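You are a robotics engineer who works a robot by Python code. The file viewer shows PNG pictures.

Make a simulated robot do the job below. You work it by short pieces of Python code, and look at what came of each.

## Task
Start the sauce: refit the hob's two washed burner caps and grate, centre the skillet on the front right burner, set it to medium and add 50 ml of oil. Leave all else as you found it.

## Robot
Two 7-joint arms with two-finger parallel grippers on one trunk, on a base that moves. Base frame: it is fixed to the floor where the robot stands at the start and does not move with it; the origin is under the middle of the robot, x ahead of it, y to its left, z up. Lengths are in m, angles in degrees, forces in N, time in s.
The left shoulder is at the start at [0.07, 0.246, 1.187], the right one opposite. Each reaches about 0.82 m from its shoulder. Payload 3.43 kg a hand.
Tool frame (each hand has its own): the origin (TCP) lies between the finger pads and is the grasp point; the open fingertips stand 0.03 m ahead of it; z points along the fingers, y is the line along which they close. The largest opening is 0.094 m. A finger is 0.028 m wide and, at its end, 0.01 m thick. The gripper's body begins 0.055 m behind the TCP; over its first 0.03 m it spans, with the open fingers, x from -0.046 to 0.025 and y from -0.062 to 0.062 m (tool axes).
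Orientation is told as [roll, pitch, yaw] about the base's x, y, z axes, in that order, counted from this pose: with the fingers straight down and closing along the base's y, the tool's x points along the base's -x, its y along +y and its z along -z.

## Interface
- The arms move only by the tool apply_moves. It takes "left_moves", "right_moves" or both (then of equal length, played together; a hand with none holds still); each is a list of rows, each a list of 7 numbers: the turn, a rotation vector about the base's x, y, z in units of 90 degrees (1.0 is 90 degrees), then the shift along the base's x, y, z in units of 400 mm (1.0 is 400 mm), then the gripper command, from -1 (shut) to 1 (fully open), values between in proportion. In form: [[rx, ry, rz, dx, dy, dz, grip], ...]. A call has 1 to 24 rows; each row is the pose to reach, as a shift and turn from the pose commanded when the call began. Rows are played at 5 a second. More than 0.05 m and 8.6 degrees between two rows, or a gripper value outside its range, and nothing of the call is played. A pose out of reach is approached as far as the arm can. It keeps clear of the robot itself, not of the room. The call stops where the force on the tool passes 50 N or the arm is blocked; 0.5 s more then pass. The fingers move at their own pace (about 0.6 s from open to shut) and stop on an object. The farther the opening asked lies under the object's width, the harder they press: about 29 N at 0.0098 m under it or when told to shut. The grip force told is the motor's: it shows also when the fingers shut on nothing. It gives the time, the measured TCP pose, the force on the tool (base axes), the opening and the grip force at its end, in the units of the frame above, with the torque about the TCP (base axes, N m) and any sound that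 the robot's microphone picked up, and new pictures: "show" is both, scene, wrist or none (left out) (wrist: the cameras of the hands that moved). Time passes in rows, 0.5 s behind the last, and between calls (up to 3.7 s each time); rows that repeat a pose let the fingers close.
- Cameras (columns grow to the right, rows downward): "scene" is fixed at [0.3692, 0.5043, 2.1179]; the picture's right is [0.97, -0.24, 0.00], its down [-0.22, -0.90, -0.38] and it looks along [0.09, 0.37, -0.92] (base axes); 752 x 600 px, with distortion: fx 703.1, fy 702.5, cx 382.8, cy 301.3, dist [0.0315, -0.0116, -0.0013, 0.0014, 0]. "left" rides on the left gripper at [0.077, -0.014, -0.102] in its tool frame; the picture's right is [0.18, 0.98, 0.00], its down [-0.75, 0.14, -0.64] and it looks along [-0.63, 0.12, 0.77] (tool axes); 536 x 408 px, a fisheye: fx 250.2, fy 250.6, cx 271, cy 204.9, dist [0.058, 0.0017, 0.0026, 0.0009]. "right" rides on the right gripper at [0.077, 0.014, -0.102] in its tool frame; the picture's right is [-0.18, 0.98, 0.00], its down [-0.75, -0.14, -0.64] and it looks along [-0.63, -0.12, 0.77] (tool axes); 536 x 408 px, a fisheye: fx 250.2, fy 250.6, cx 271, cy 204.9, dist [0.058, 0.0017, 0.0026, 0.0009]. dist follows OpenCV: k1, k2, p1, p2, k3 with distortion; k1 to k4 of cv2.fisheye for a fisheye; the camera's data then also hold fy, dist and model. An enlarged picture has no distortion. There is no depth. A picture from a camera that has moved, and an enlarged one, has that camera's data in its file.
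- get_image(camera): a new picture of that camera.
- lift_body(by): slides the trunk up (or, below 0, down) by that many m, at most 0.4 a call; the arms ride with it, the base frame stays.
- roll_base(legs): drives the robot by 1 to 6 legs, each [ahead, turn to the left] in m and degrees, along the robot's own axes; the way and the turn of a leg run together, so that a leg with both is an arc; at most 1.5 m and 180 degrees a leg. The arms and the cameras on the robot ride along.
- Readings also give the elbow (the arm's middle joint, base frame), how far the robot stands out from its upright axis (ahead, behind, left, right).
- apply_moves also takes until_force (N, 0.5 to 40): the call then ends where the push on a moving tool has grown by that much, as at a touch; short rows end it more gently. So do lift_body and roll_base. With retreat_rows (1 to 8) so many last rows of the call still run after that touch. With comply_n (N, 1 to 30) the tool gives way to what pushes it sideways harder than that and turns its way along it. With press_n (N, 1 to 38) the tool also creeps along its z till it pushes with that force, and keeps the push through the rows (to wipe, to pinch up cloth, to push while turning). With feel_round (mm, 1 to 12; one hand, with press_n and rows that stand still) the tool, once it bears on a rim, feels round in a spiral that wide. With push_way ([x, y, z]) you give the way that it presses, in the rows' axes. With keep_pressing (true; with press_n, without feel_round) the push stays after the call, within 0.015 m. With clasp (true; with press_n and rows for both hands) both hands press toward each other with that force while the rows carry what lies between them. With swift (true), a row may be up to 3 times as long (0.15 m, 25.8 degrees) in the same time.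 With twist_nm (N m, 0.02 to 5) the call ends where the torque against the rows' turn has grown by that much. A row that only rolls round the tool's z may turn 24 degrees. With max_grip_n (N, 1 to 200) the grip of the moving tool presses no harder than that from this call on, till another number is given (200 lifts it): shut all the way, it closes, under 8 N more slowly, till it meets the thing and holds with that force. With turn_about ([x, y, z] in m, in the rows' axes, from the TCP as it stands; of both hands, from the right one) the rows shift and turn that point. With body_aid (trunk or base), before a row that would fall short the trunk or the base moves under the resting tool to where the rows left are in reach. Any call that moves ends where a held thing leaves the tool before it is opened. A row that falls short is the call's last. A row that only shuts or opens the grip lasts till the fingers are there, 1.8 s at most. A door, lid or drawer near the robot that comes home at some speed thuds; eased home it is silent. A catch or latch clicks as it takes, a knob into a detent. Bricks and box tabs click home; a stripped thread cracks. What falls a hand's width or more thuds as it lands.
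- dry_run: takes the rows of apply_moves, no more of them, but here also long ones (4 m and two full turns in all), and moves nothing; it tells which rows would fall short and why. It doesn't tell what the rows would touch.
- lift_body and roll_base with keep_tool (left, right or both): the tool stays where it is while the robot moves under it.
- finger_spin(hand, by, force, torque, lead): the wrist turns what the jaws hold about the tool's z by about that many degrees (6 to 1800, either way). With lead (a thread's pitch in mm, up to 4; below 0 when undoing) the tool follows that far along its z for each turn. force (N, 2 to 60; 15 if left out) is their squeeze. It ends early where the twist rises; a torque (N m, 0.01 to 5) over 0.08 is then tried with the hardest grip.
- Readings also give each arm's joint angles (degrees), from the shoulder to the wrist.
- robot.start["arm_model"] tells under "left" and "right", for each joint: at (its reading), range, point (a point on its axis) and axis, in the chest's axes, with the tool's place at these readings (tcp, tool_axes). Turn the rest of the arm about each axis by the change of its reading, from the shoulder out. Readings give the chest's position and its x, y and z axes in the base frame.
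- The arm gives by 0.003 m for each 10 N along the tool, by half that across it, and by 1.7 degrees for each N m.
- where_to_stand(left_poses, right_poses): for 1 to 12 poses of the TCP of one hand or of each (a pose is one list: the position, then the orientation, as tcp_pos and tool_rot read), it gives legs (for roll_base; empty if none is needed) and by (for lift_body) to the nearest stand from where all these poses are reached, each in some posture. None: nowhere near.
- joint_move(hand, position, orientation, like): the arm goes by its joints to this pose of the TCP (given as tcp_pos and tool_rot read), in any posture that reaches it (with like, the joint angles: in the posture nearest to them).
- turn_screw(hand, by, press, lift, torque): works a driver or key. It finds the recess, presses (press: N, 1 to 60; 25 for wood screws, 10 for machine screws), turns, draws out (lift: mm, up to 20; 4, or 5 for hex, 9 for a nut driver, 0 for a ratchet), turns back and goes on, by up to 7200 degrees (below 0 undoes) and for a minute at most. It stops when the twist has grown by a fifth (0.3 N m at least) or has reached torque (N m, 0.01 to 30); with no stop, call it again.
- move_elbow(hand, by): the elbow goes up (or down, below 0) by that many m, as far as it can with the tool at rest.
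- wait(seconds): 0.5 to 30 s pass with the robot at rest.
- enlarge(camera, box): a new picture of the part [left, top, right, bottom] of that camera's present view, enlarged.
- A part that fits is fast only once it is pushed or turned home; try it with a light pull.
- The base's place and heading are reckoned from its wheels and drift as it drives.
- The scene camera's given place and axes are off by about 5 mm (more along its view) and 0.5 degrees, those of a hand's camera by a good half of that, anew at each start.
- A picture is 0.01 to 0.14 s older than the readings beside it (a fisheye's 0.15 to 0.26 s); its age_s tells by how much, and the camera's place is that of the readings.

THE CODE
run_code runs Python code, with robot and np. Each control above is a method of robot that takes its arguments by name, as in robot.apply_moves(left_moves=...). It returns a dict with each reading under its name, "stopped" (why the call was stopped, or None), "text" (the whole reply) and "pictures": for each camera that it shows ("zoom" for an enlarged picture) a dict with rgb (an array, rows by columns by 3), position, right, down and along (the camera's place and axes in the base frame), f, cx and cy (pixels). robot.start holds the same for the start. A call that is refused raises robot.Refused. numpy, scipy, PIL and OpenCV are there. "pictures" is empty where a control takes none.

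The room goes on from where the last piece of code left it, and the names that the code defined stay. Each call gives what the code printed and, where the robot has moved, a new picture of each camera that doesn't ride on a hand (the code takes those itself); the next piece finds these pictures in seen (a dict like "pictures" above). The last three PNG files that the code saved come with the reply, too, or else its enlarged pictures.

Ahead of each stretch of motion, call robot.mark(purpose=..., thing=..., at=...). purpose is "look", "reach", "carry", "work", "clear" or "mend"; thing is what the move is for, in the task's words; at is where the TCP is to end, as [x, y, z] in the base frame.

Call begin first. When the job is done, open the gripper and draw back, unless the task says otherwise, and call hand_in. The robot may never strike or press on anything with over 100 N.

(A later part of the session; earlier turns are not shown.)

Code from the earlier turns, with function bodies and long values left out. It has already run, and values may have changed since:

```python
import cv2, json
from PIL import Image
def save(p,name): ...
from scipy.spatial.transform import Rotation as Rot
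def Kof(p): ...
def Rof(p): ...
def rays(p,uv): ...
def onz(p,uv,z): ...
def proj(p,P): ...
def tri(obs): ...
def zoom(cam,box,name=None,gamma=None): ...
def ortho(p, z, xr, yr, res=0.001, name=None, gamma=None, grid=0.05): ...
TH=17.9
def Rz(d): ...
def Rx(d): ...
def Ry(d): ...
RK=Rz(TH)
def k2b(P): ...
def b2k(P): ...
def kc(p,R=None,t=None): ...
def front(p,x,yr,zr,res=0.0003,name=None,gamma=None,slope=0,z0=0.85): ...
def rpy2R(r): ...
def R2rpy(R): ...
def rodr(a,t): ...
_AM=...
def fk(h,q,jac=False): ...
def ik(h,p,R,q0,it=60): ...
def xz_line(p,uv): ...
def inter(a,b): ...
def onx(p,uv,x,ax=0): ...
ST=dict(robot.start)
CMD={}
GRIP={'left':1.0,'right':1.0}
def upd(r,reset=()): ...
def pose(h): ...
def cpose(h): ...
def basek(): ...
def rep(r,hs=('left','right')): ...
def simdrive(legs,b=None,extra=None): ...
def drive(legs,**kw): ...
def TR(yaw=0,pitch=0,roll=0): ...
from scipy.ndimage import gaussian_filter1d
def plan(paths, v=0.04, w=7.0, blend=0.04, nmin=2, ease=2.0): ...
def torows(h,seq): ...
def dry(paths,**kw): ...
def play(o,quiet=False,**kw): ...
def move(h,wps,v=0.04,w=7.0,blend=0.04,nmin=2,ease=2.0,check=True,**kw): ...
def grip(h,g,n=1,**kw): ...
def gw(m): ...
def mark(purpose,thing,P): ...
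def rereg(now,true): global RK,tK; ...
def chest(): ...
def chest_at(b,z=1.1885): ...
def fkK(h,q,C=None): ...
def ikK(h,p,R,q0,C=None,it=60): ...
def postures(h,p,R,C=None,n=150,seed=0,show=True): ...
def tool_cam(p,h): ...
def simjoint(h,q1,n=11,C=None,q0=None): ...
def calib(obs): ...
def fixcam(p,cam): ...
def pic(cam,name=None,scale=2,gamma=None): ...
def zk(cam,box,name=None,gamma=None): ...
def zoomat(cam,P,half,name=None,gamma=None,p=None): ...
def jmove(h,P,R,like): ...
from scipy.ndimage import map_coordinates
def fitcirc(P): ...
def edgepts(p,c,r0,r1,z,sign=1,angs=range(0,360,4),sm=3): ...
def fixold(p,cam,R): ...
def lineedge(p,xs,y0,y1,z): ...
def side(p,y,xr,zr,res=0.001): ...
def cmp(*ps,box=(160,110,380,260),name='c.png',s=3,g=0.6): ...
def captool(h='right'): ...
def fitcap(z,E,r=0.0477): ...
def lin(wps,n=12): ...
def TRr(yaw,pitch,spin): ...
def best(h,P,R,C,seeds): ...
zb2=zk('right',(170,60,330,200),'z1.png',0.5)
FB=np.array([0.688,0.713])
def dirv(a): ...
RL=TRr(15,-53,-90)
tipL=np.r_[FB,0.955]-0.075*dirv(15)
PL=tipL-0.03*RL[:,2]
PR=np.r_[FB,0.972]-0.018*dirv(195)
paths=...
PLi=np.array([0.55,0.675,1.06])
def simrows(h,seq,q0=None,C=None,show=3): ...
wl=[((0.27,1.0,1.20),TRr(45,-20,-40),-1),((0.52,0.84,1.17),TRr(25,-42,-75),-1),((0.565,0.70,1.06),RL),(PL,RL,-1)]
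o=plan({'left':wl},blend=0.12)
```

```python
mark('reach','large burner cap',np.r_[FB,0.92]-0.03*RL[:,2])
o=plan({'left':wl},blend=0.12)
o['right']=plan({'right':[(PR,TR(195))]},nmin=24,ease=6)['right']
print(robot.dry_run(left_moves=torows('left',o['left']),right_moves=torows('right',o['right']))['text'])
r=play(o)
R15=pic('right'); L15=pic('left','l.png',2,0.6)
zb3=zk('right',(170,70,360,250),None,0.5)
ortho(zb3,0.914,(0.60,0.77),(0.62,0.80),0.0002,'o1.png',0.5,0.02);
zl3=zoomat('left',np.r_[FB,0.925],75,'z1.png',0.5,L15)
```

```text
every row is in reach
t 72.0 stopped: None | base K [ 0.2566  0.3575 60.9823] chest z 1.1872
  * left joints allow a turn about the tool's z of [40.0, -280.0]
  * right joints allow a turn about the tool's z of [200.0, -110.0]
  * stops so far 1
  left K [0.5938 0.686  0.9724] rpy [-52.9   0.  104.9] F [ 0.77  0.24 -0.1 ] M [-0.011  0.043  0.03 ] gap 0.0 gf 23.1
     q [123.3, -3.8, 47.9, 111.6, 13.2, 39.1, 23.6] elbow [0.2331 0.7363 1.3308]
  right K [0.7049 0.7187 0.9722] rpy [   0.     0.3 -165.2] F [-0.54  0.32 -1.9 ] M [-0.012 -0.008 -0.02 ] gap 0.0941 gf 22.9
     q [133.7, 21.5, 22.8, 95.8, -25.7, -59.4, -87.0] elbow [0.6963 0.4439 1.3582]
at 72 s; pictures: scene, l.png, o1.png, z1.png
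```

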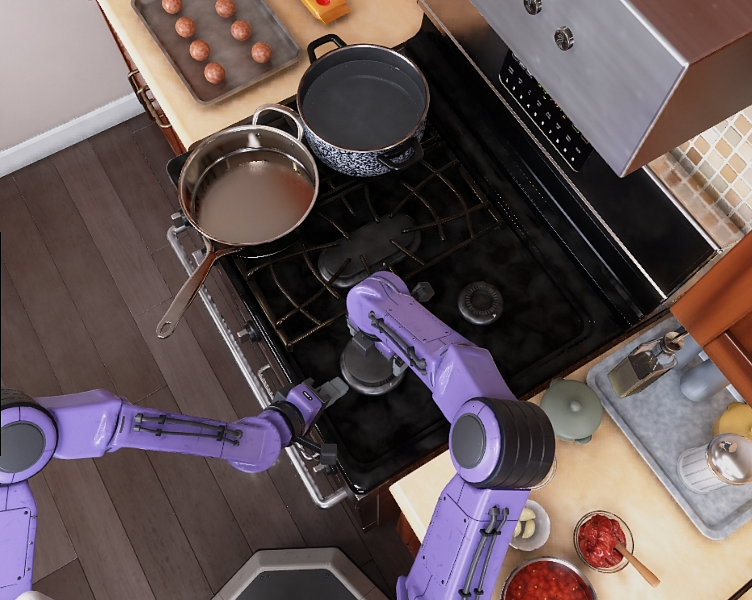

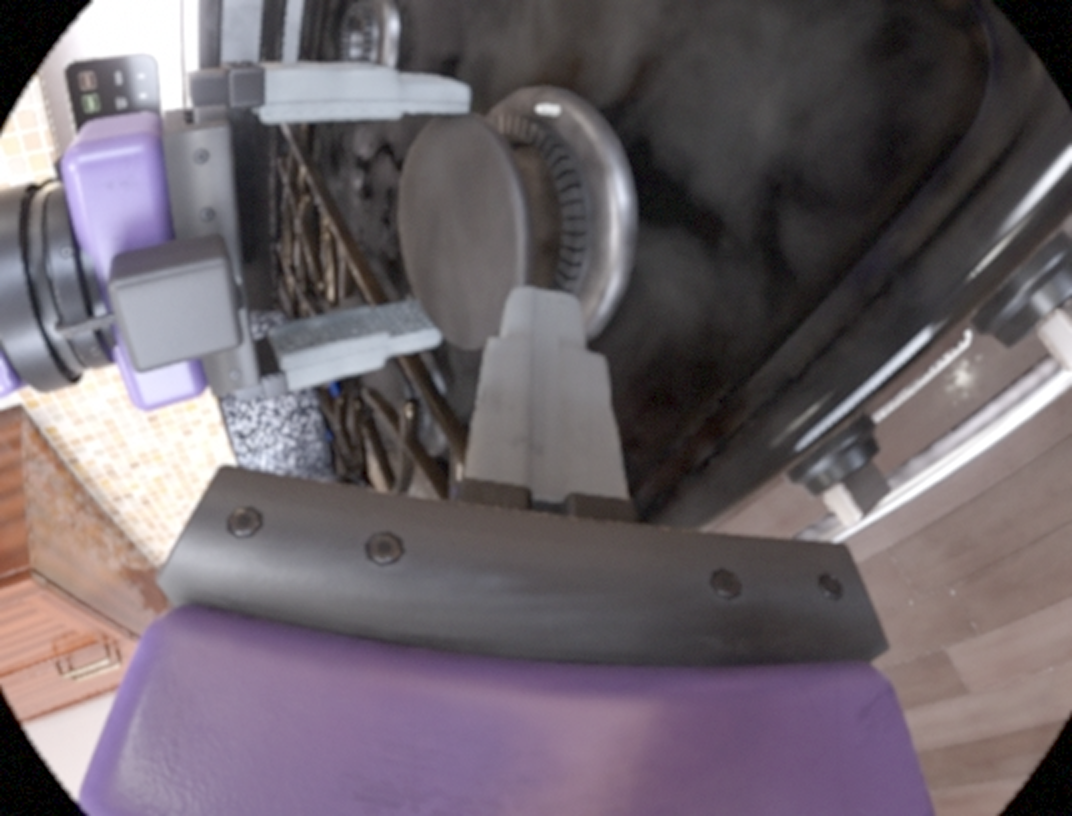

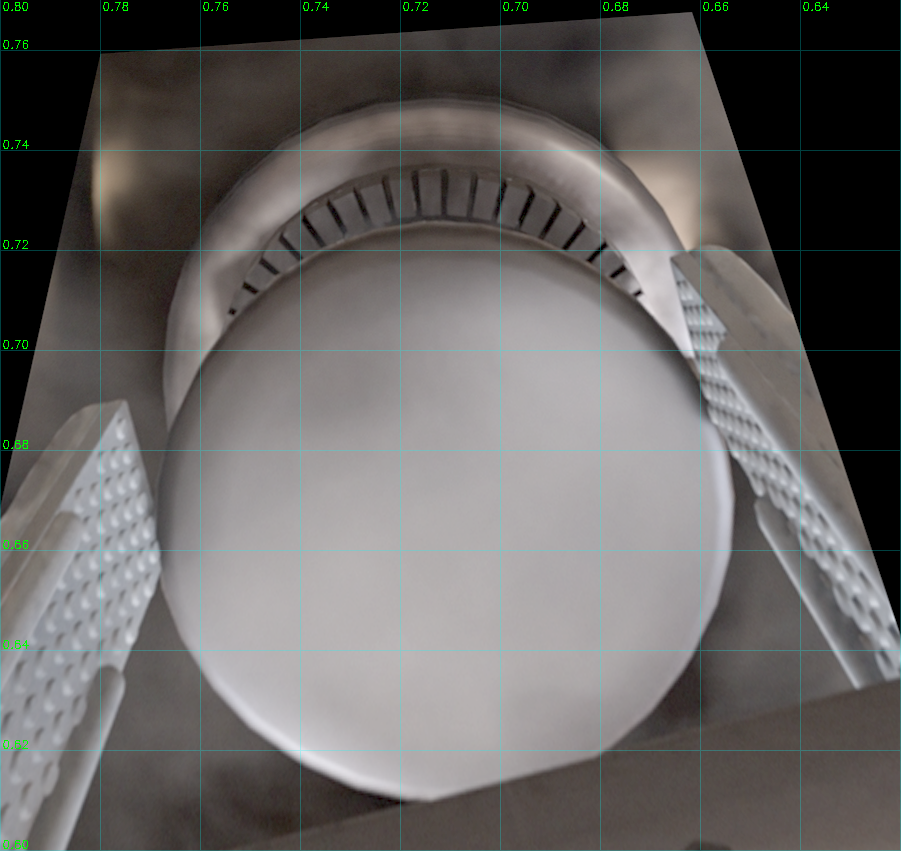

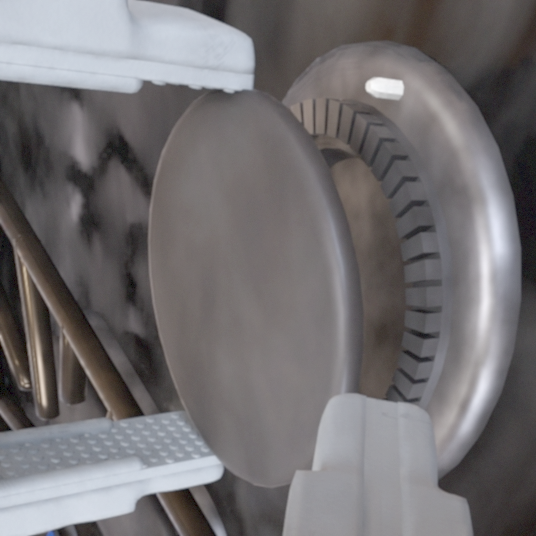

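```python
def o2k(px,py,xr,yr,res,z): return np.array([xr[1]-py*res,yr[1]-px*res,z])
def uvs(p,pts,xr,yr,res,z): return proj(p,[o2k(a,b,xr,yr,res,z) for a,b in pts])
# outer ends of slots (top edge)
u2=uvs(zb2,[(212,391),(214,362),(220,333),(229,306),(242,280),(259,256),(280,233),(302,215),(327,199),(354,186),(382,177),(411,173),(441,171),(471,173),(500,178),(529,187),(555,199),(580,216)],(0.60,0.77),(0.62,0.80),0.0002,0.918)
u3=uvs(zb3,[(229,310),(243,283),(260,258),(280,235),(303,216),(329,199),(356,186),(384,177),(414,171),(444,169),(474,171),(504,176),(533,185),(560,198),(586,215),(609,234),(629,257)],(0.60,0.77),(0.62,0.80),0.0002,0.914)
for z in (0.908,0.912,0.916,0.92): print(z,fitcirc(onz(zb2,u2,z)),fitcirc(onz(zb3,u3,z)))
uc=uvs(zb3,[(157,510),(733,505),(440,222),(430,801),(240,308),(650,305),(240,718),(650,712),(330,779),(175,410),(716,410),(175,612),(712,615)],(0.60,0.77),(0.62,0.80),0.0002,0.914)
for z in (0.940,0.942,0.944): print('cap',z,fitcirc(onz(zb3,uc,z)))
ucl=[(150,215),(158,160),(185,108),(235,89),(285,108),(325,165),(352,250),(361,330),(358,390),(280,486),(240,476),(200,432),(170,360),(154,290)]
for z in (0.940,0.942,0.944,0.946): print('capL',z,fitcirc(onz(zl3,ucl,z)))
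ucr=[(301,103),(314,98),(327,98),(340,102),(355,112),(368,124),(381,137),(393,155),(404,177),(413,203),(420,229),(424,255),(426,284),(425,310),(422,334),(416,358),(407,381)]
for z in (0.908,0.912,0.916,0.92): print('crownL',z,fitcirc(onz(zl3,ucr,z)))
print('igniter top',tri([(zl3,(367,87)),(zb2,(446,272))]))
ortho(zl3,0.916,(0.60,0.77),(0.62,0.80),0.0002,'o1.png',0.5,0.02);
```

```text
0.908 (array([0.6858, 0.7145]), np.float64(0.04840953006904698), 0.00018850223658148715) (array([0.6855, 0.7107]), np.float64(0.049055211198551274), 5.75579441845428e-05)
0.912 (array([0.6875, 0.7135]), np.float64(0.047414688632637314), 0.00018462841596083093) (array([0.6878, 0.7109]), np.float64(0.04788742772855724), 5.618774896554851e-05)
0.916 (array([0.6893, 0.7125]), np.float64(0.046419847196219104), 0.00018075459535015284) (array([0.6901, 0.711 ]), np.float64(0.04671964425854402), 5.481755375405517e-05)
0.92 (array([0.6911, 0.7115]), np.float64(0.04542500575981868), 0.00017688077472622146) (array([0.6925, 0.7112]), np.float64(0.045551860788541815), 5.344735853516497e-05)
cap 0.94 (array([0.6863, 0.7122]), np.float64(0.048518032999855826), 0.0002040682073155553)
cap 0.942 (array([0.6877, 0.7123]), np.float64(0.04780468173414388), 0.00020106783189099975)
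cap 0.944 (array([0.6892, 0.7124]), np.float64(0.047091330468424626), 0.00019806745645817997)
capL 0.94 (array([0.6899, 0.7119]), np.float64(0.05162425743182294), 0.0019449929767432934)
capL 0.942 (array([0.687 , 0.7096]), np.float64(0.05058163698524494), 0.0019057112602239752)
capL 0.944 (array([0.6841, 0.7072]), np.float64(0.049539016538691125), 0.0018664295437039562)
capL 0.946 (array([0.6812, 0.7049]), np.float64(0.048496396092126415), 0.0018271478271844194)
crownL 0.908 (array([0.6981, 0.7144]), np.float64(0.0464574738645373), 0.00033487476034713137)
crownL 0.912 (array([0.6935, 0.7108]), np.float64(0.04503922711432721), 0.0003246517542085728)
crownL 0.916 (array([0.6888, 0.7071]), np.float64(0.04362098036414389), 0.00031442874806750926)
crownL 0.92 (array([0.6842, 0.7035]), np.float64(0.04220273361396242), 0.0003042057419200203)
igniter top (array([0.6944, 0.6599, 0.9156]), [0.0014, 0.0014])
at 72 s; pictures: o1.png
```

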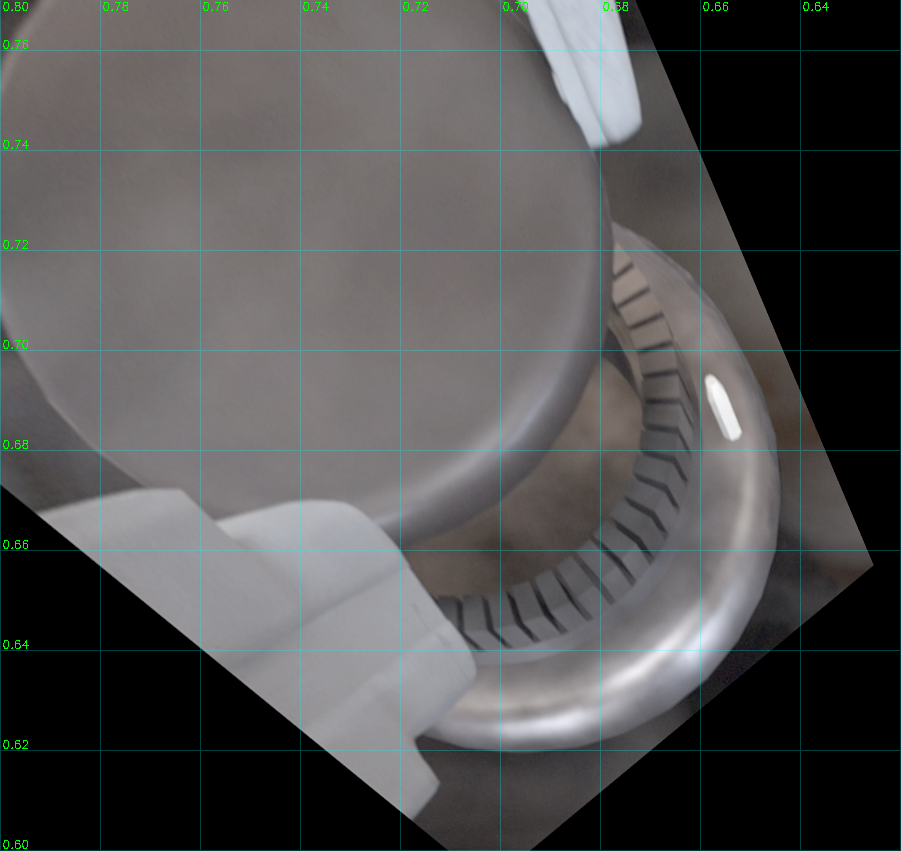

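```python
P=np.array([0.7060,0.7173,0.945]); mark('carry','large burner cap',P)
o=plan({'right':[(P+[0,0,0.006],TR(195))]},v=0.005,ease=1)['right']+[(P+[0,0,dz],TR(195),-1) for dz in np.arange(0.004,-0.009,-0.002)]
r=play({'right':o},until_force=5)
R16=pic('right'); L16=pic('left')
zb4=zk('right',(170,70,360,250),None,0.5)
ortho(zb4,0.916,(0.60,0.77),(0.62,0.80),0.0002,'o1.png',0.5,0.02);
zl4=zoomat('left',np.r_[FB,0.925],75,'z1.png',0.5,L16)
```

```text
t 74.4 stopped: stopped in row 9 (right hand): the force on the tool changed by as much as was asked; the commanded pose now lies on the row's line, as far along as the tool got | base K [ 0.2566  0.3575 60.9823] chest z 1.1871
  * right joints allow a turn about the tool's z of [210.0, -110.0]
  * stops so far 1
  * stopped in row 9 (right hand) the force on the tool changed by as much as was asked; the commanded pose now lies on the row's line, as far along as the tool got
  right K [0.7065 0.718  0.949 ] rpy [   0.     0.2 -165.2] F [-0.9   0.09 -2.8 ] M [ 0.021 -0.045  0.01 ] gap 0.094 gf 23.1
     q [131.0, 20.9, 22.2, 95.3, -27.4, -56.4, -87.5] elbow [0.696  0.4512 1.3477]
at 74 s; pictures: scene, o1.png, z1.png
```

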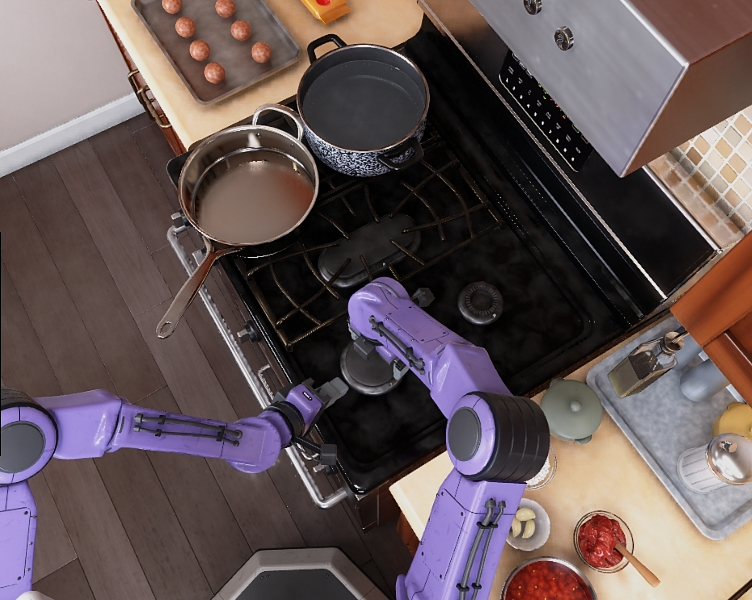

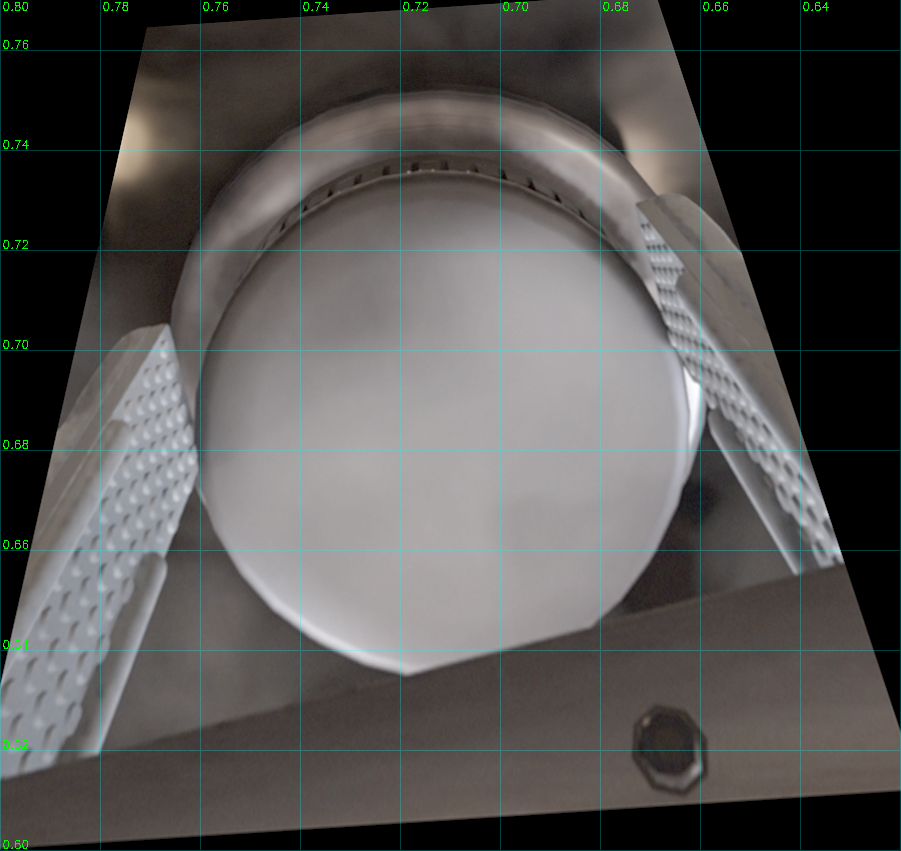

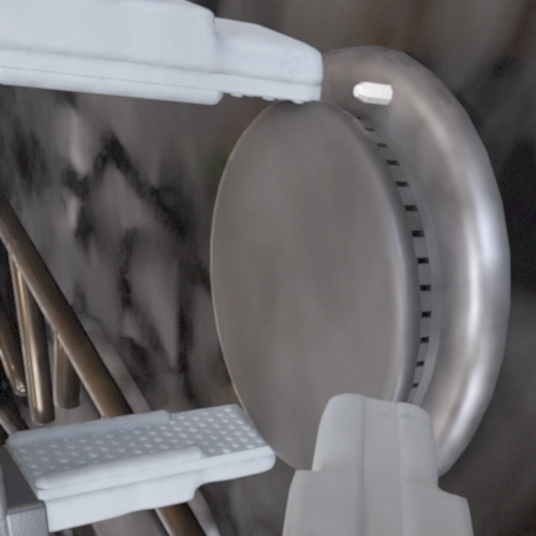

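```python
FB=np.array([0.690,0.712])
RL=TRr(15,-58,-90)
off=RL@[0,0.009,0.029]
Pc=np.r_[FB,0.925]-0.006*dirv(15)-off
mark('work','large burner cap',Pc)
r=move('left',[(Pc+[0,0,0.018]-0.02*dirv(15),RL),(Pc+[0,0,0.008],RL)],v=0.02,blend=0.01)
assert not r['stopped']
r=move('left',[(Pc+[0,0,-0.008],RL)],v=0.003,ease=0.5,until_force=4)
R17=pic('right','r.png',2,0.6); L17=pic('left','l.png',2,0.6)
```

```text
dry 6 rows: every row is in reach
t 76.0 stopped: None | base K [ 0.2566  0.3575 60.9823] chest z 1.1872
  * left joints allow a turn about the tool's z of [30.0, -270.0]
  * stops so far 1
  left K [0.6663 0.7043 0.9554] rpy [-58.    0.  104.8] F [-0.81 -0.44  0.3 ] M [ 0.015 -0.024 -0.01 ] gap 0.0 gf 22.6
     q [112.8, -10.5, 47.8, 93.2, 9.3, 36.0, 23.8] elbow [0.2689 0.7331 1.276 ]
dry 8 rows: every row is in reach
t 77.5 stopped: stopped in row 5 (left hand): the force on the tool changed by as much as was asked; the commanded pose now lies on the row's line, as far along as the tool got | base K [ 0.2566  0.3575 60.9823] chest z 1.1871
  * left joints allow a turn about the tool's z of [30.0, -270.0]
  * stops so far 1
  * stopped in row 5 (left hand) the force on the tool changed by as much as was asked; the commanded pose now lies on the row's line, as far along as the tool got
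  left K [0.6661 0.7047 0.9494] rpy [-58.1   0.  104.9] F [0.21 0.98 0.5 ] M [ 0.023 -0.036  0.01 ] gap 0.0 gf 22.9
     q [111.7, -10.7, 47.6, 92.9, 8.2, 36.8, 24.0] elbow [0.2684 0.7367 1.2749]
at 77 s; pictures: scene, r.png, l.png
```

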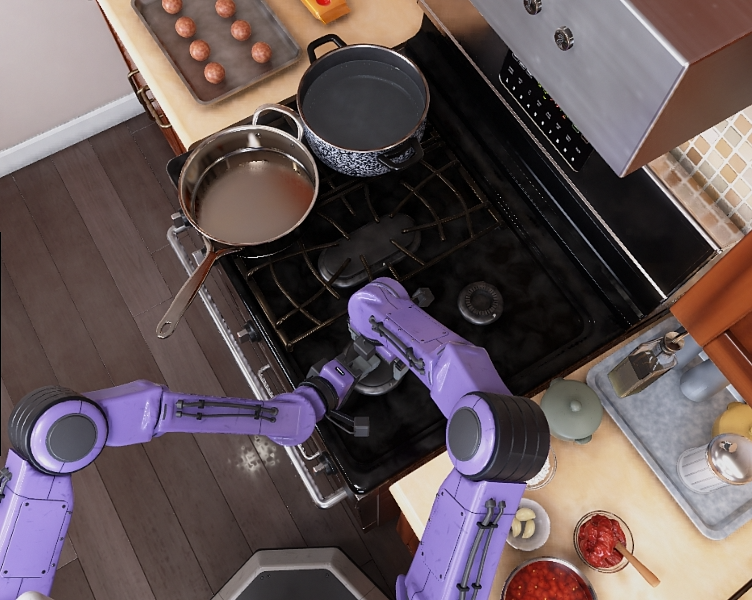

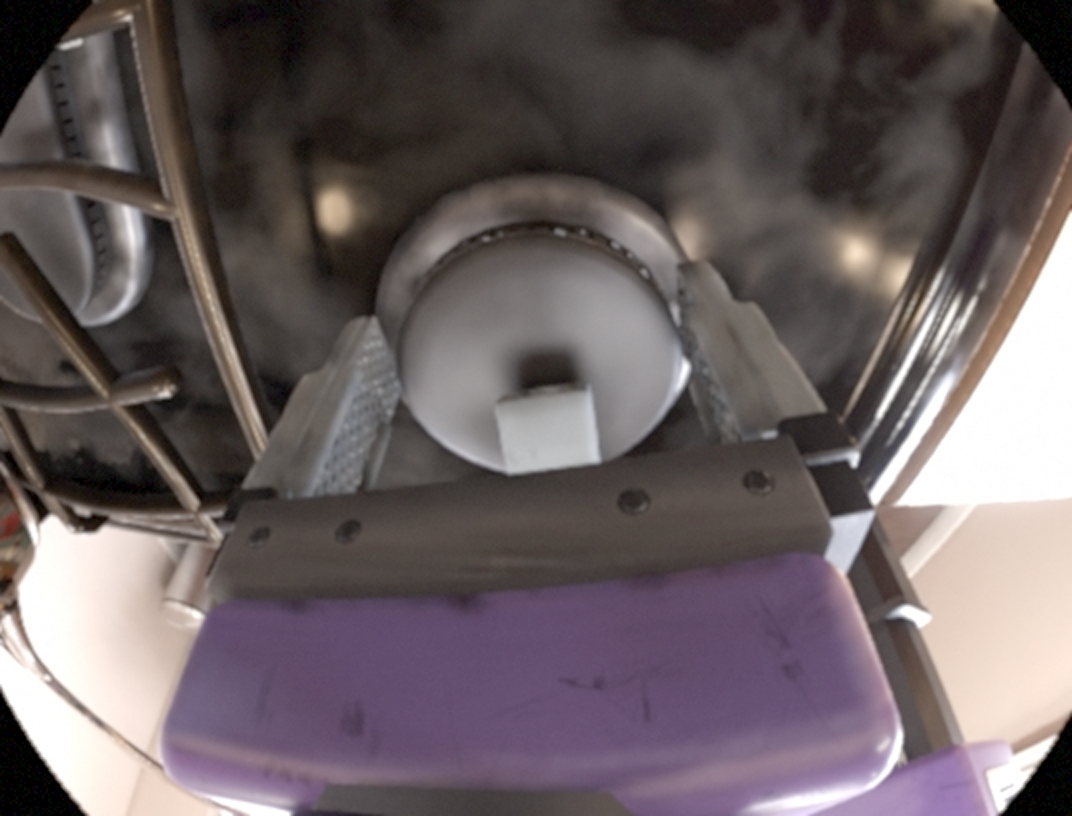

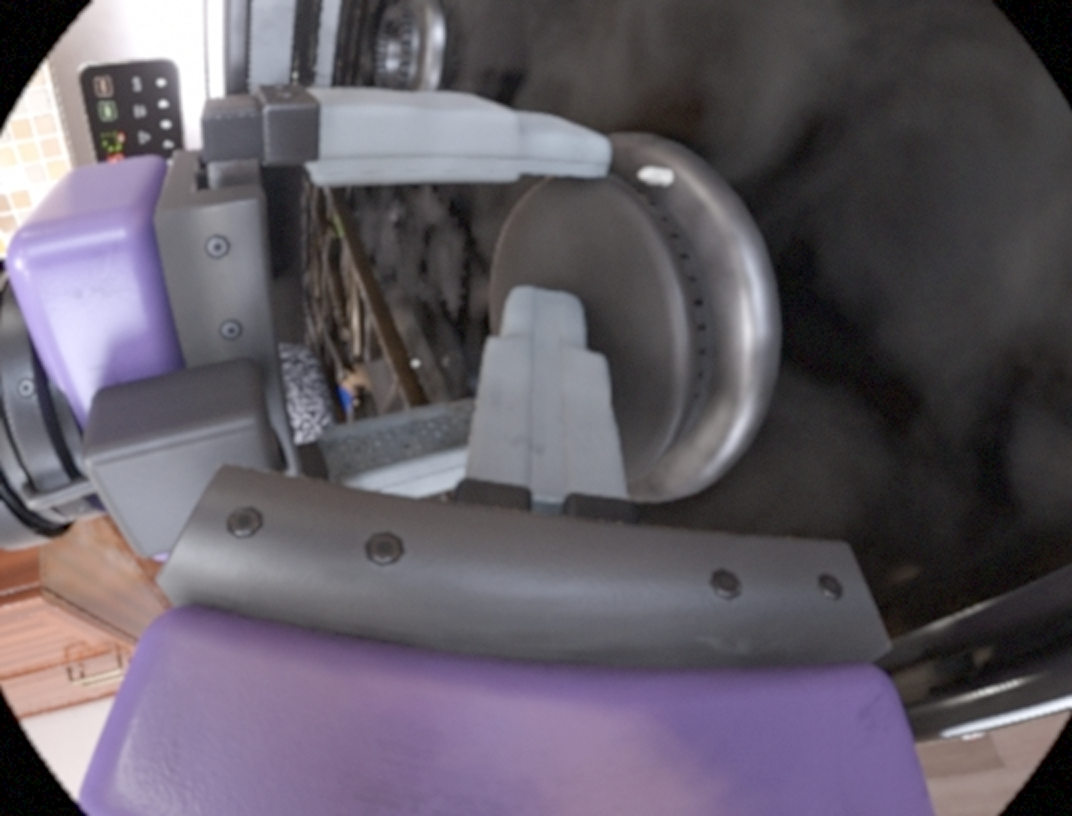

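```python
p,R=cpose('left')
r=play({'left':[(p,R,-1)]*4},press_n=25,push_way=[0,0,-1],keep_pressing=True)
print(ST['right_ft_force'])
p,R=cpose('right'); mark('clear','large burner cap',p+[0.003,0.001,0.02])
o=[(p,R,1.0)]+[(p+np.array([0.003,0.001,0.02])*s,R,1.0) for s in np.linspace(0,1,9)[1:]]
r=play({'right':o}); rep(r,('left',))
L18=pic('left','l.png',2,0.6); R18=pic('right','r.png',2,0.6)
```

```text
t 78.4 stopped: None | base K [ 0.2567  0.3576 60.9823] chest z 1.1862
  * left_mean force [0.75, 0.93, 14.34]
  * left_still pressing with 25
  * right_mean force [2.23, 1.95, -2.89]
  * left joints allow a turn about the tool's z of [30.0, -260.0]
  * stops so far 1
  left K [0.665  0.7047 0.9486] rpy [-59.5   0.  104.9] F [ 1.35  1.96 22.5 ] M [ 0.062 -0.515 -0.01 ] gap 0.0 gf 22.3
     q [110.4, -10.2, 47.7, 92.9, 5.1, 38.3, 24.5] elbow [0.2655 0.7382 1.2648]
[3.5, 3.8, -2.4]
t 82.0 stopped: None | base K [ 0.2566  0.3575 60.9823] chest z 1.1871
  * left_still pressing with 25
  * right joints allow a turn about the tool's z of [210.0, -110.0]
  * stops so far 1
  right K [0.709  0.7166 0.972 ] rpy [  -0.2    0.4 -165.3] F [-0.35  0.28  0.7 ] M [-0.02   0.004 -0.02 ] gap 0.0937 gf 0.0
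     q [133.2, 21.7, 22.4, 95.1, -25.8, -59.1, -87.6] elbow [0.6952 0.4455 1.3518]
t 82.0 stopped: None | base K [ 0.2566  0.3575 60.9823] chest z 1.1871
  * left_still pressing with 25
  * right joints allow a turn about the tool's z of [210.0, -110.0]
  * stops so far 1
  left K [0.6648 0.7046 0.9484] rpy [-59.7  -0.1 104.8] F [ 2.17  0.55 24.7 ] M [ 0.139 -0.542 -0.02 ] gap 0.0 gf 22.2
     q [110.0, -10.1, 47.8, 92.7, 4.4, 38.5, 24.6] elbow [0.2669 0.7422 1.2631]
at 82 s; pictures: scene, l.png, r.png
```

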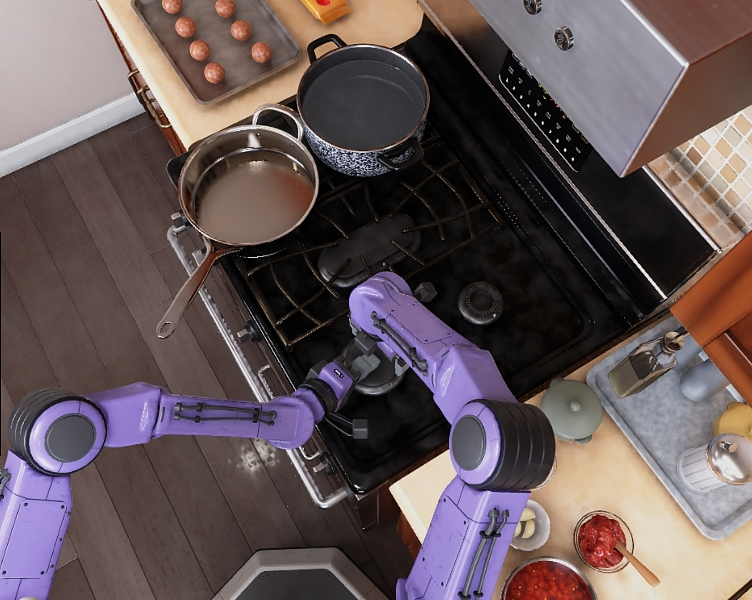

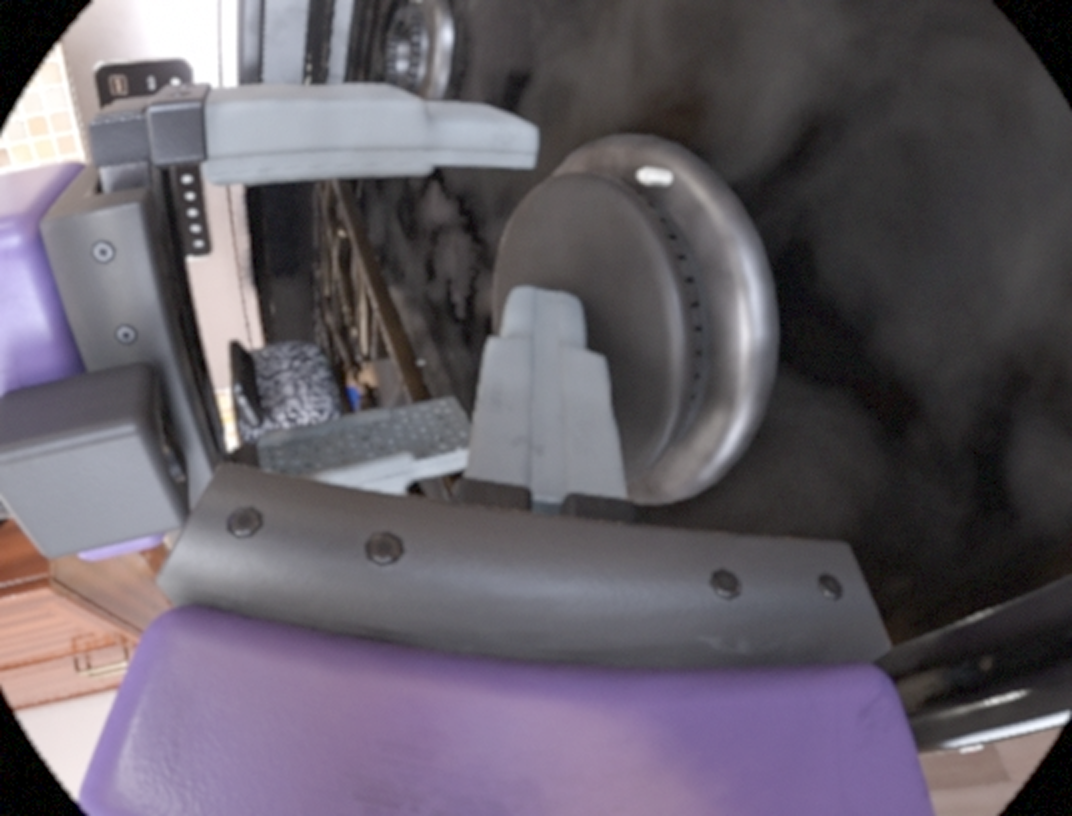

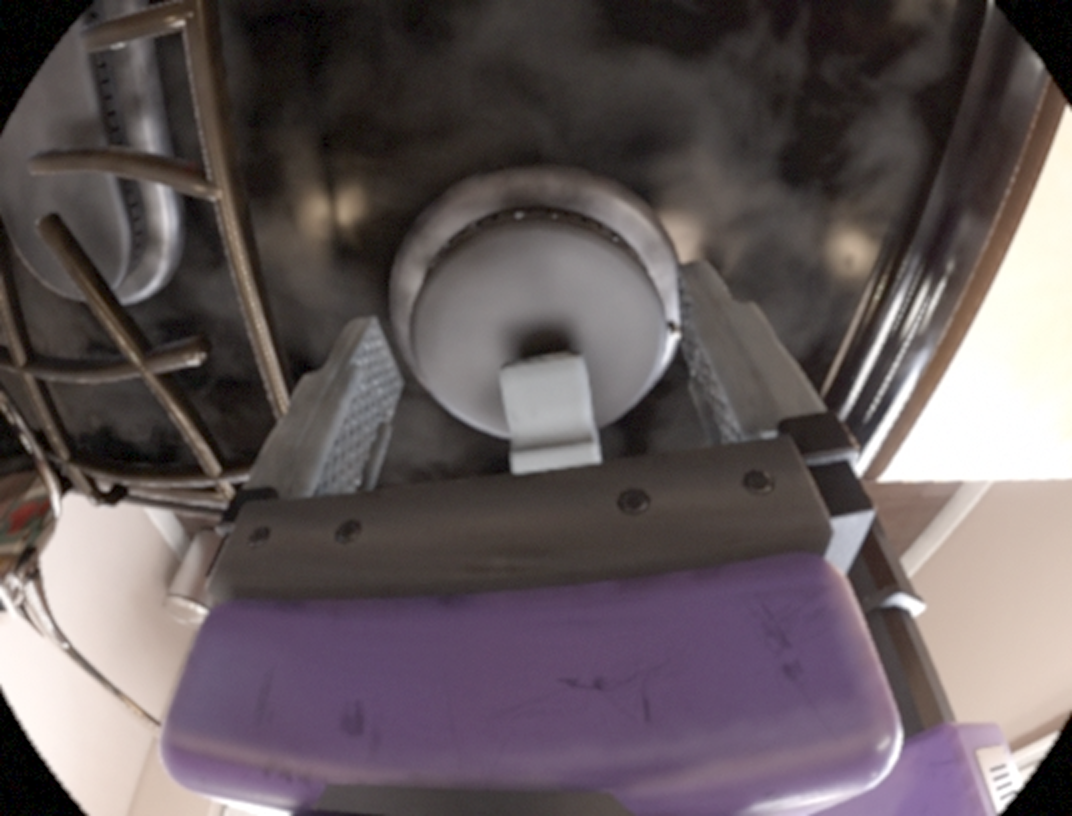

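```python
pl=pose('left')[0]
print(cpose('left')[0],pl)
wl=[(pl+[-0.003,0,0.016],TRr(15,-58,-90)),((0.60,0.70,0.98),TRr(15,-55,-90)),((0.485,0.72,0.99),TRr(5,-45,-90))]
dry({'left':wl})
wr=[((0.77,0.68,1.04),TR(170)),((0.87,0.42,1.09),TR(100,-10)),((0.85,0.20,1.10),TR(40,-20)),((0.74,0.02,1.09),TR(-10,-25))]
o=plan({'right':wr},blend=0.1,w=7.8); simrows('right',o['right']); dry({'right':wr+[((0.68,0.04,0.946),TR(-30))]},blend=0.1)
```

```text
[0.665  0.7047 0.9486] [0.6648 0.7046 0.9484]
dry 7 rows: every row is in reach
0 [0.714 0.716 0.974] q [133.  22.  22.  94. -25. -60. -87.] elbow [0.694 0.44  1.356] wrist [0.714 0.716 1.164] e 0.000
3 [0.762 0.677 1.028] q [145.  26.  14.  97. -18. -65. -75.] elbow [0.695 0.393 1.386] wrist [0.763 0.675 1.218] e 0.000
6 [0.8   0.602 1.055] q [160.  32.  -0. 105. -15. -64. -63.] elbow [0.691 0.324 1.409] wrist [0.806 0.594 1.245] e 0.000
9 [0.832 0.518 1.071] q [163.   7. -30. 112.  28. -58. -89.] elbow [0.599 0.368 1.453] wrist [0.841 0.498 1.26 ] e 0.000
12 [0.861 0.434 1.086] q [163.   3. -48. 115.  42. -62. -89.] elbow [0.587 0.369 1.457] wrist [0.866 0.402 1.273] e 0.000
15 [0.864 0.35  1.093] q [163.   1. -64. 121.  52. -63. -88.] elbow [0.577 0.367 1.46 ] wrist [0.853 0.308 1.278] e 0.000
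18 [0.856 0.267 1.097] q [163.   1. -80. 125.  59. -62. -86.] elbow [0.578 0.358 1.462] wrist [0.824 0.222 1.279] e 0.000
21 [0.837 0.184 1.098] q [163.   4. -94. 128.  64. -60. -83.] elbow [0.585 0.345 1.463] wrist [0.782 0.147 1.277] e 0.000
24 [0.79  0.102 1.095] q [ 163.    7. -110.  132.   69.  -57.  -83.] elbow [0.593 0.332 1.463] wrist [0.718 0.087 1.27 ] e 0.000
27 [0.744 0.027 1.09 ] q [ 163.   14. -123.  131.   76.  -56.  -81.] elbow [0.617 0.309 1.456] wrist [0.665 0.038 1.263] e 0.000
28 [0.74 0.02 1.09] q [ 163.   15. -124.  131.   77.  -57.  -81.] elbow [0.62  0.306 1.454] wrist [0.661 0.034 1.262] e 0.000
dry 37 rows: right hand would fall short: row 18 (row 18: joint 1, 7 at its end (1 is at the shoulder); short by 0.039 m and 229.0 degrees; another posture of the arm reaches the last pose; with body_aid the robot looks for a place from which the rows are in reach)
at 82 s; pictures: scene
```

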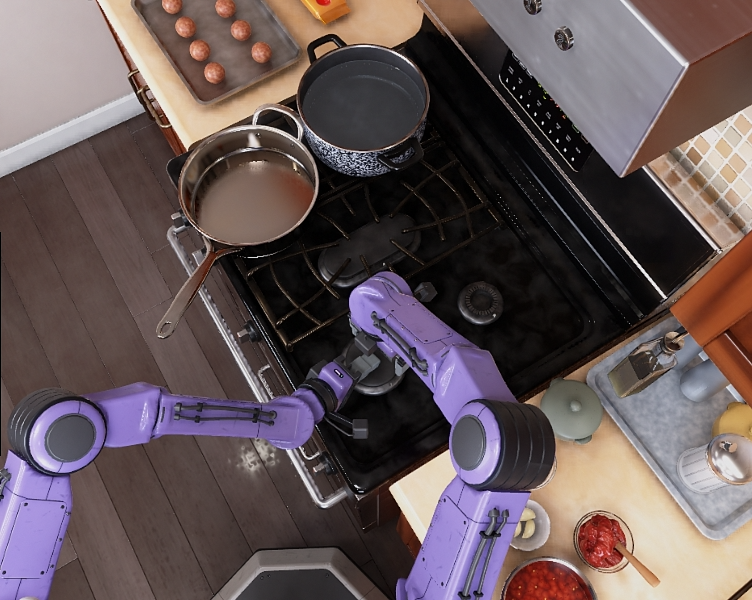

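```python
def torows(h,seq):
    p0,R0_=CMD[h]; rows=[]; prev=np.zeros(3)
    for p,R,g in seq:
        v=Rot.from_matrix(RK@R@R0_.T).as_rotvec(); n=np.linalg.norm(v)
        if n>1e-6:
            c=[v/n*(n+k*2*np.pi) for k in(-1,0,1)]; v=min(c,key=lambda x:np.linalg.norm(x-prev))
        prev=v; rows.append([float(x) for x in np.r_[np.degrees(v)/90,(k2b(p)-p0)/0.4,np.clip(g,-1,1)]])
    return rows
def dryseq(o):
    N=len(next(iter(o.values()))); idx=np.unique(np.linspace(0,N-1,min(N,24)).round().astype(int))
    r=robot.dry_run(**{h+'_moves':torows(h,[s[i] for i in idx]) for h,s in o.items()}); print('dry',N,'rows:',r['text']); return 'every row is in reach' in r['text']
def pad(o,**lead):
    o={h:[(*cpose(h),GRIP[h])]*lead.get(h,0)+list(s) for h,s in o.items()}; N=max(len(s) for s in o.values())
    return {h:s+[s[-1]]*(N-len(s)) for h,s in o.items()}
wr=[((0.77,0.68,1.03),TR(170)),((0.87,0.42,1.07),TR(100,-10)),((0.85,0.20,1.08),TR(40,-20)),((0.75,0.02,1.07),TR(-10,-27))]
o=pad({'left':plan({'left':wl},v=0.025,blend=0.01)['left'],'right':plan({'right':wr},blend=0.1,w=7.8)['right']},right=3)
if dryseq(o):
    mark('reach','small burner cap',(0.68,0.04,0.945))
    r=play({h:s[:17] for h,s in o.items()}); rest=o['right'][17:]
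    simrows('right',rest)
    L19=pic('left','l.png',2,0.6); R19=pic('right','r.png',2,0.7)
```

```text
dry 32 rows: every row is in reach
t 86.1 stopped: None | base K [ 0.2566  0.3575 60.9823] chest z 1.1877
  * left joints allow a turn about the tool's z of [150.0, -300.0]
  * right joints allow a turn about the tool's z of [270.0, -90.0]
  * stops so far 1
  left K [0.4836 0.7202 0.9794] rpy [-43.6   0.   94.9] F [-0.28 -0.35 -0.3 ] M [0.022 0.006 0.01 ] gap 0.0 gf 22.9
     q [133.8, 13.7, 38.1, 126.7, 13.5, 19.2, 19.6] elbow [0.1384 0.7556 1.3696]
  right K [0.8648 0.4071 1.0696] rpy [ -0.8 -10.8  96. ] F [ 1.   -0.11  0.  ] M [-0.015  0.024 -0.01 ] gap 0.0937 gf 0.0
     q [169.5, 10.0, -49.6, 118.0, 31.4, -55.1, -81.8] elbow [0.601  0.324  1.4597]
0 [0.865 0.378 1.072] q [169.   8. -56. 120.  37. -55. -84.] elbow [0.596 0.33  1.463] wrist [0.861 0.339 1.258] e 0.000
3 [0.859 0.294 1.076] q [169.   5. -72. 126.  49. -54. -86.] elbow [0.583 0.332 1.466] wrist [0.834 0.249 1.259] e 0.000
6 [0.847 0.211 1.079] q [169.   6. -88. 128.  57. -54. -85.] elbow [0.586 0.322 1.467] wrist [0.799 0.17  1.258] e 0.000
9 [0.811 0.129 1.076] q [ 169.    7. -103.  132.   64.  -51.  -86.] elbow [0.587 0.312 1.467] wrist [0.741 0.106 1.251] e 0.000
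12 [0.765 0.047 1.072] q [ 169.   13. -118.  132.   74.  -49.  -88.] elbow [0.604 0.294 1.462] wrist [0.682 0.052 1.242] e 0.000
14 [0.75 0.02 1.07] q [ 169.   16. -123.  131.   79.  -50.  -87.] elbow [0.614 0.285 1.458] wrist [0.665 0.035 1.239] e 0.000
at 86 s; pictures: scene, l.png, r.png
```

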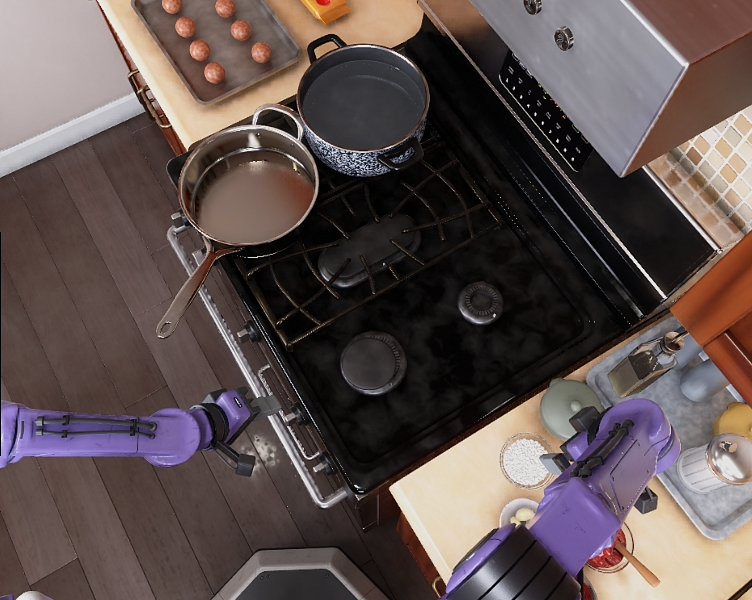

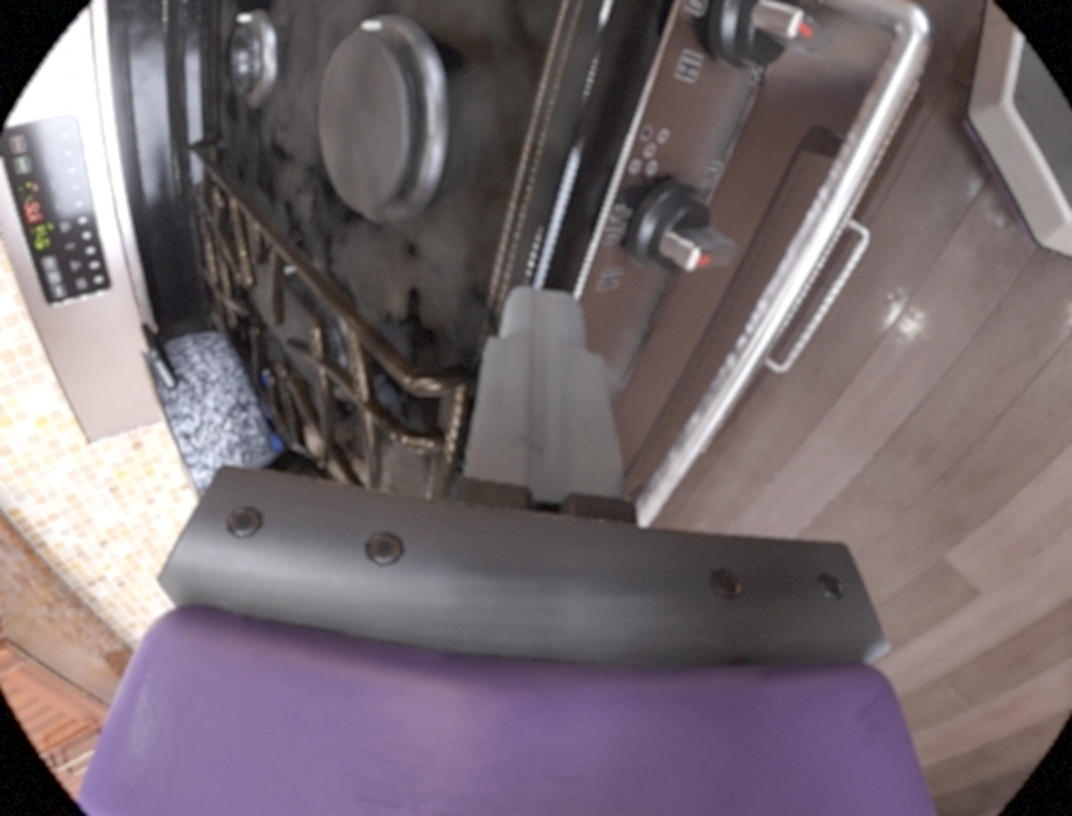

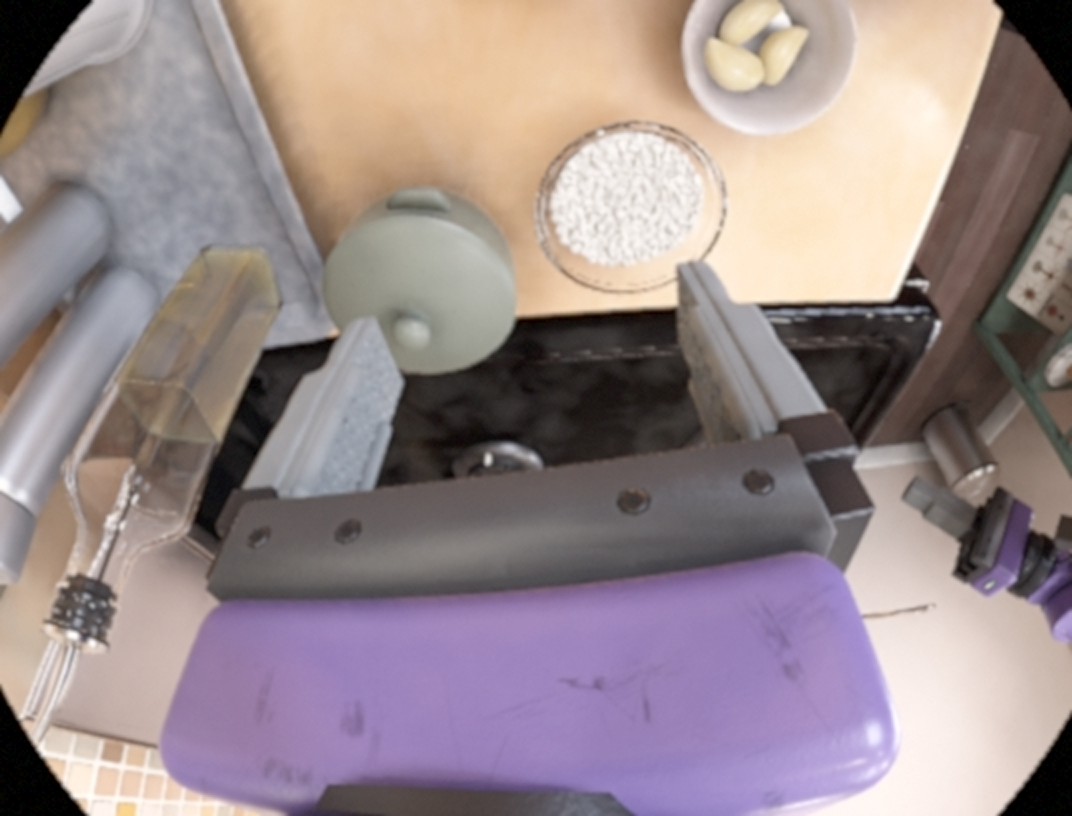

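```python
RS,tS=Rz(TH),np.zeros(3)
def zs(box,name=None,gamma=None): return kc(zoom('scene',box,name,gamma),RS,tS)
zq=zs((315,315,440,415),'z1.png',0.55)
zl5=zoomat('left',np.r_[FB,0.92],60,'z2.png',0.5,L19)
zbo=zk('right',(0,115,150,385),'z3.png',0.8)
zbo2=zk('right',(0,280,75,385))
```

```text
at 86 s; pictures: z1.png, z2.png, z3.png
```

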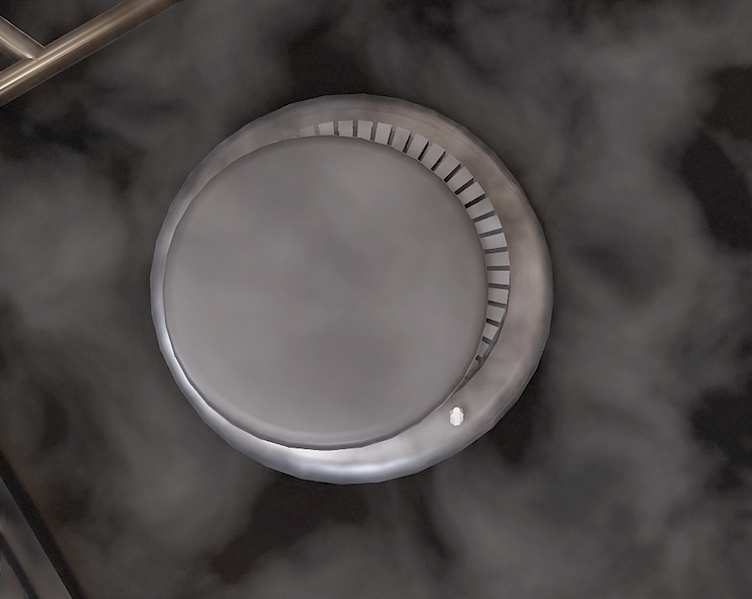

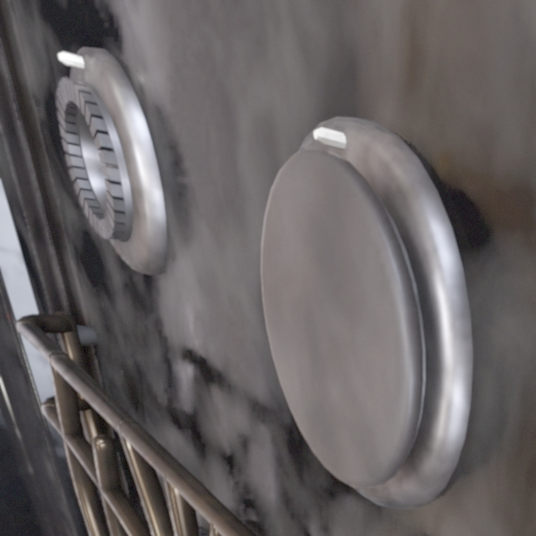

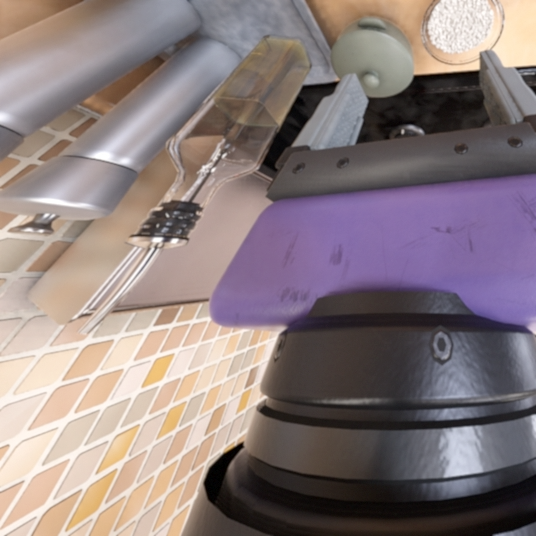

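```python
crown_uv=[(316,127),(334,121),(354,120),(374,121),(393,125),(412,131),(429,140),(446,152),(461,164),(474,178),(486,194),(495,210),(503,228),(507,247),(510,266),(510,286),(507,305),(502,324),(495,342)]
for z in (0.918,): cS=fitcirc(onz(zq,crown_uv,z)); print('crown',cS)
def capoff(c0,cS,r0=0.043,r1=0.052,z=0.9205,name='z1.png',box=(315,315,440,415),angs=range(0,360,5)):
    zq=zs(box,None); g=np.asarray(zq['rgb']).astype(float).mean(2); g=gaussian_filter1d(gaussian_filter1d(g,.7,0),.7,1); E=[]
    for a in angs:
        rs=np.linspace(r0,r1,100); uv=proj(zq,np.c_[c0[0]+rs*np.cos(np.radians(a)),c0[1]+rs*np.sin(np.radians(a)),np.full(100,z)])
        v=map_coordinates(g,[uv[:,1],uv[:,0]],order=1); E.append(uv[np.argmax(gaussian_filter1d(v,2,order=1))])
    E=np.array(E); f=fitcirc(onz(zq,E,z)); im=(255*(np.asarray(zq['rgb'])/255.)**0.55).astype(np.uint8).copy()
    for a in range(0,360,10):
        u=proj(zq,np.r_[f[0],z]+f[1]*dirv(a)); cv2.circle(im,(int(round(u[0])),int(round(u[1]))),1,(0,255,0),-1)
    Image.fromarray(im).save(name); print('cap',f,'offset mm',((f[0]-cS)*1000).round(1)); return f
f=capoff(cS[0]+[-0.007,0],cS[0])
Image.fromarray(np.asarray(zbo2['rgb']).astype(np.uint8)).save('z2.png')
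```

```text
crown (array([0.6896, 0.7001]), np.float64(0.049023678637455055), 0.0001034050112090415)
cap (array([0.6814, 0.6985]), np.float64(0.048923801025989845), 0.000194198281613326) offset mm [-8.2 -1.6]
at 86 s; pictures: z1.png, z2.png
```

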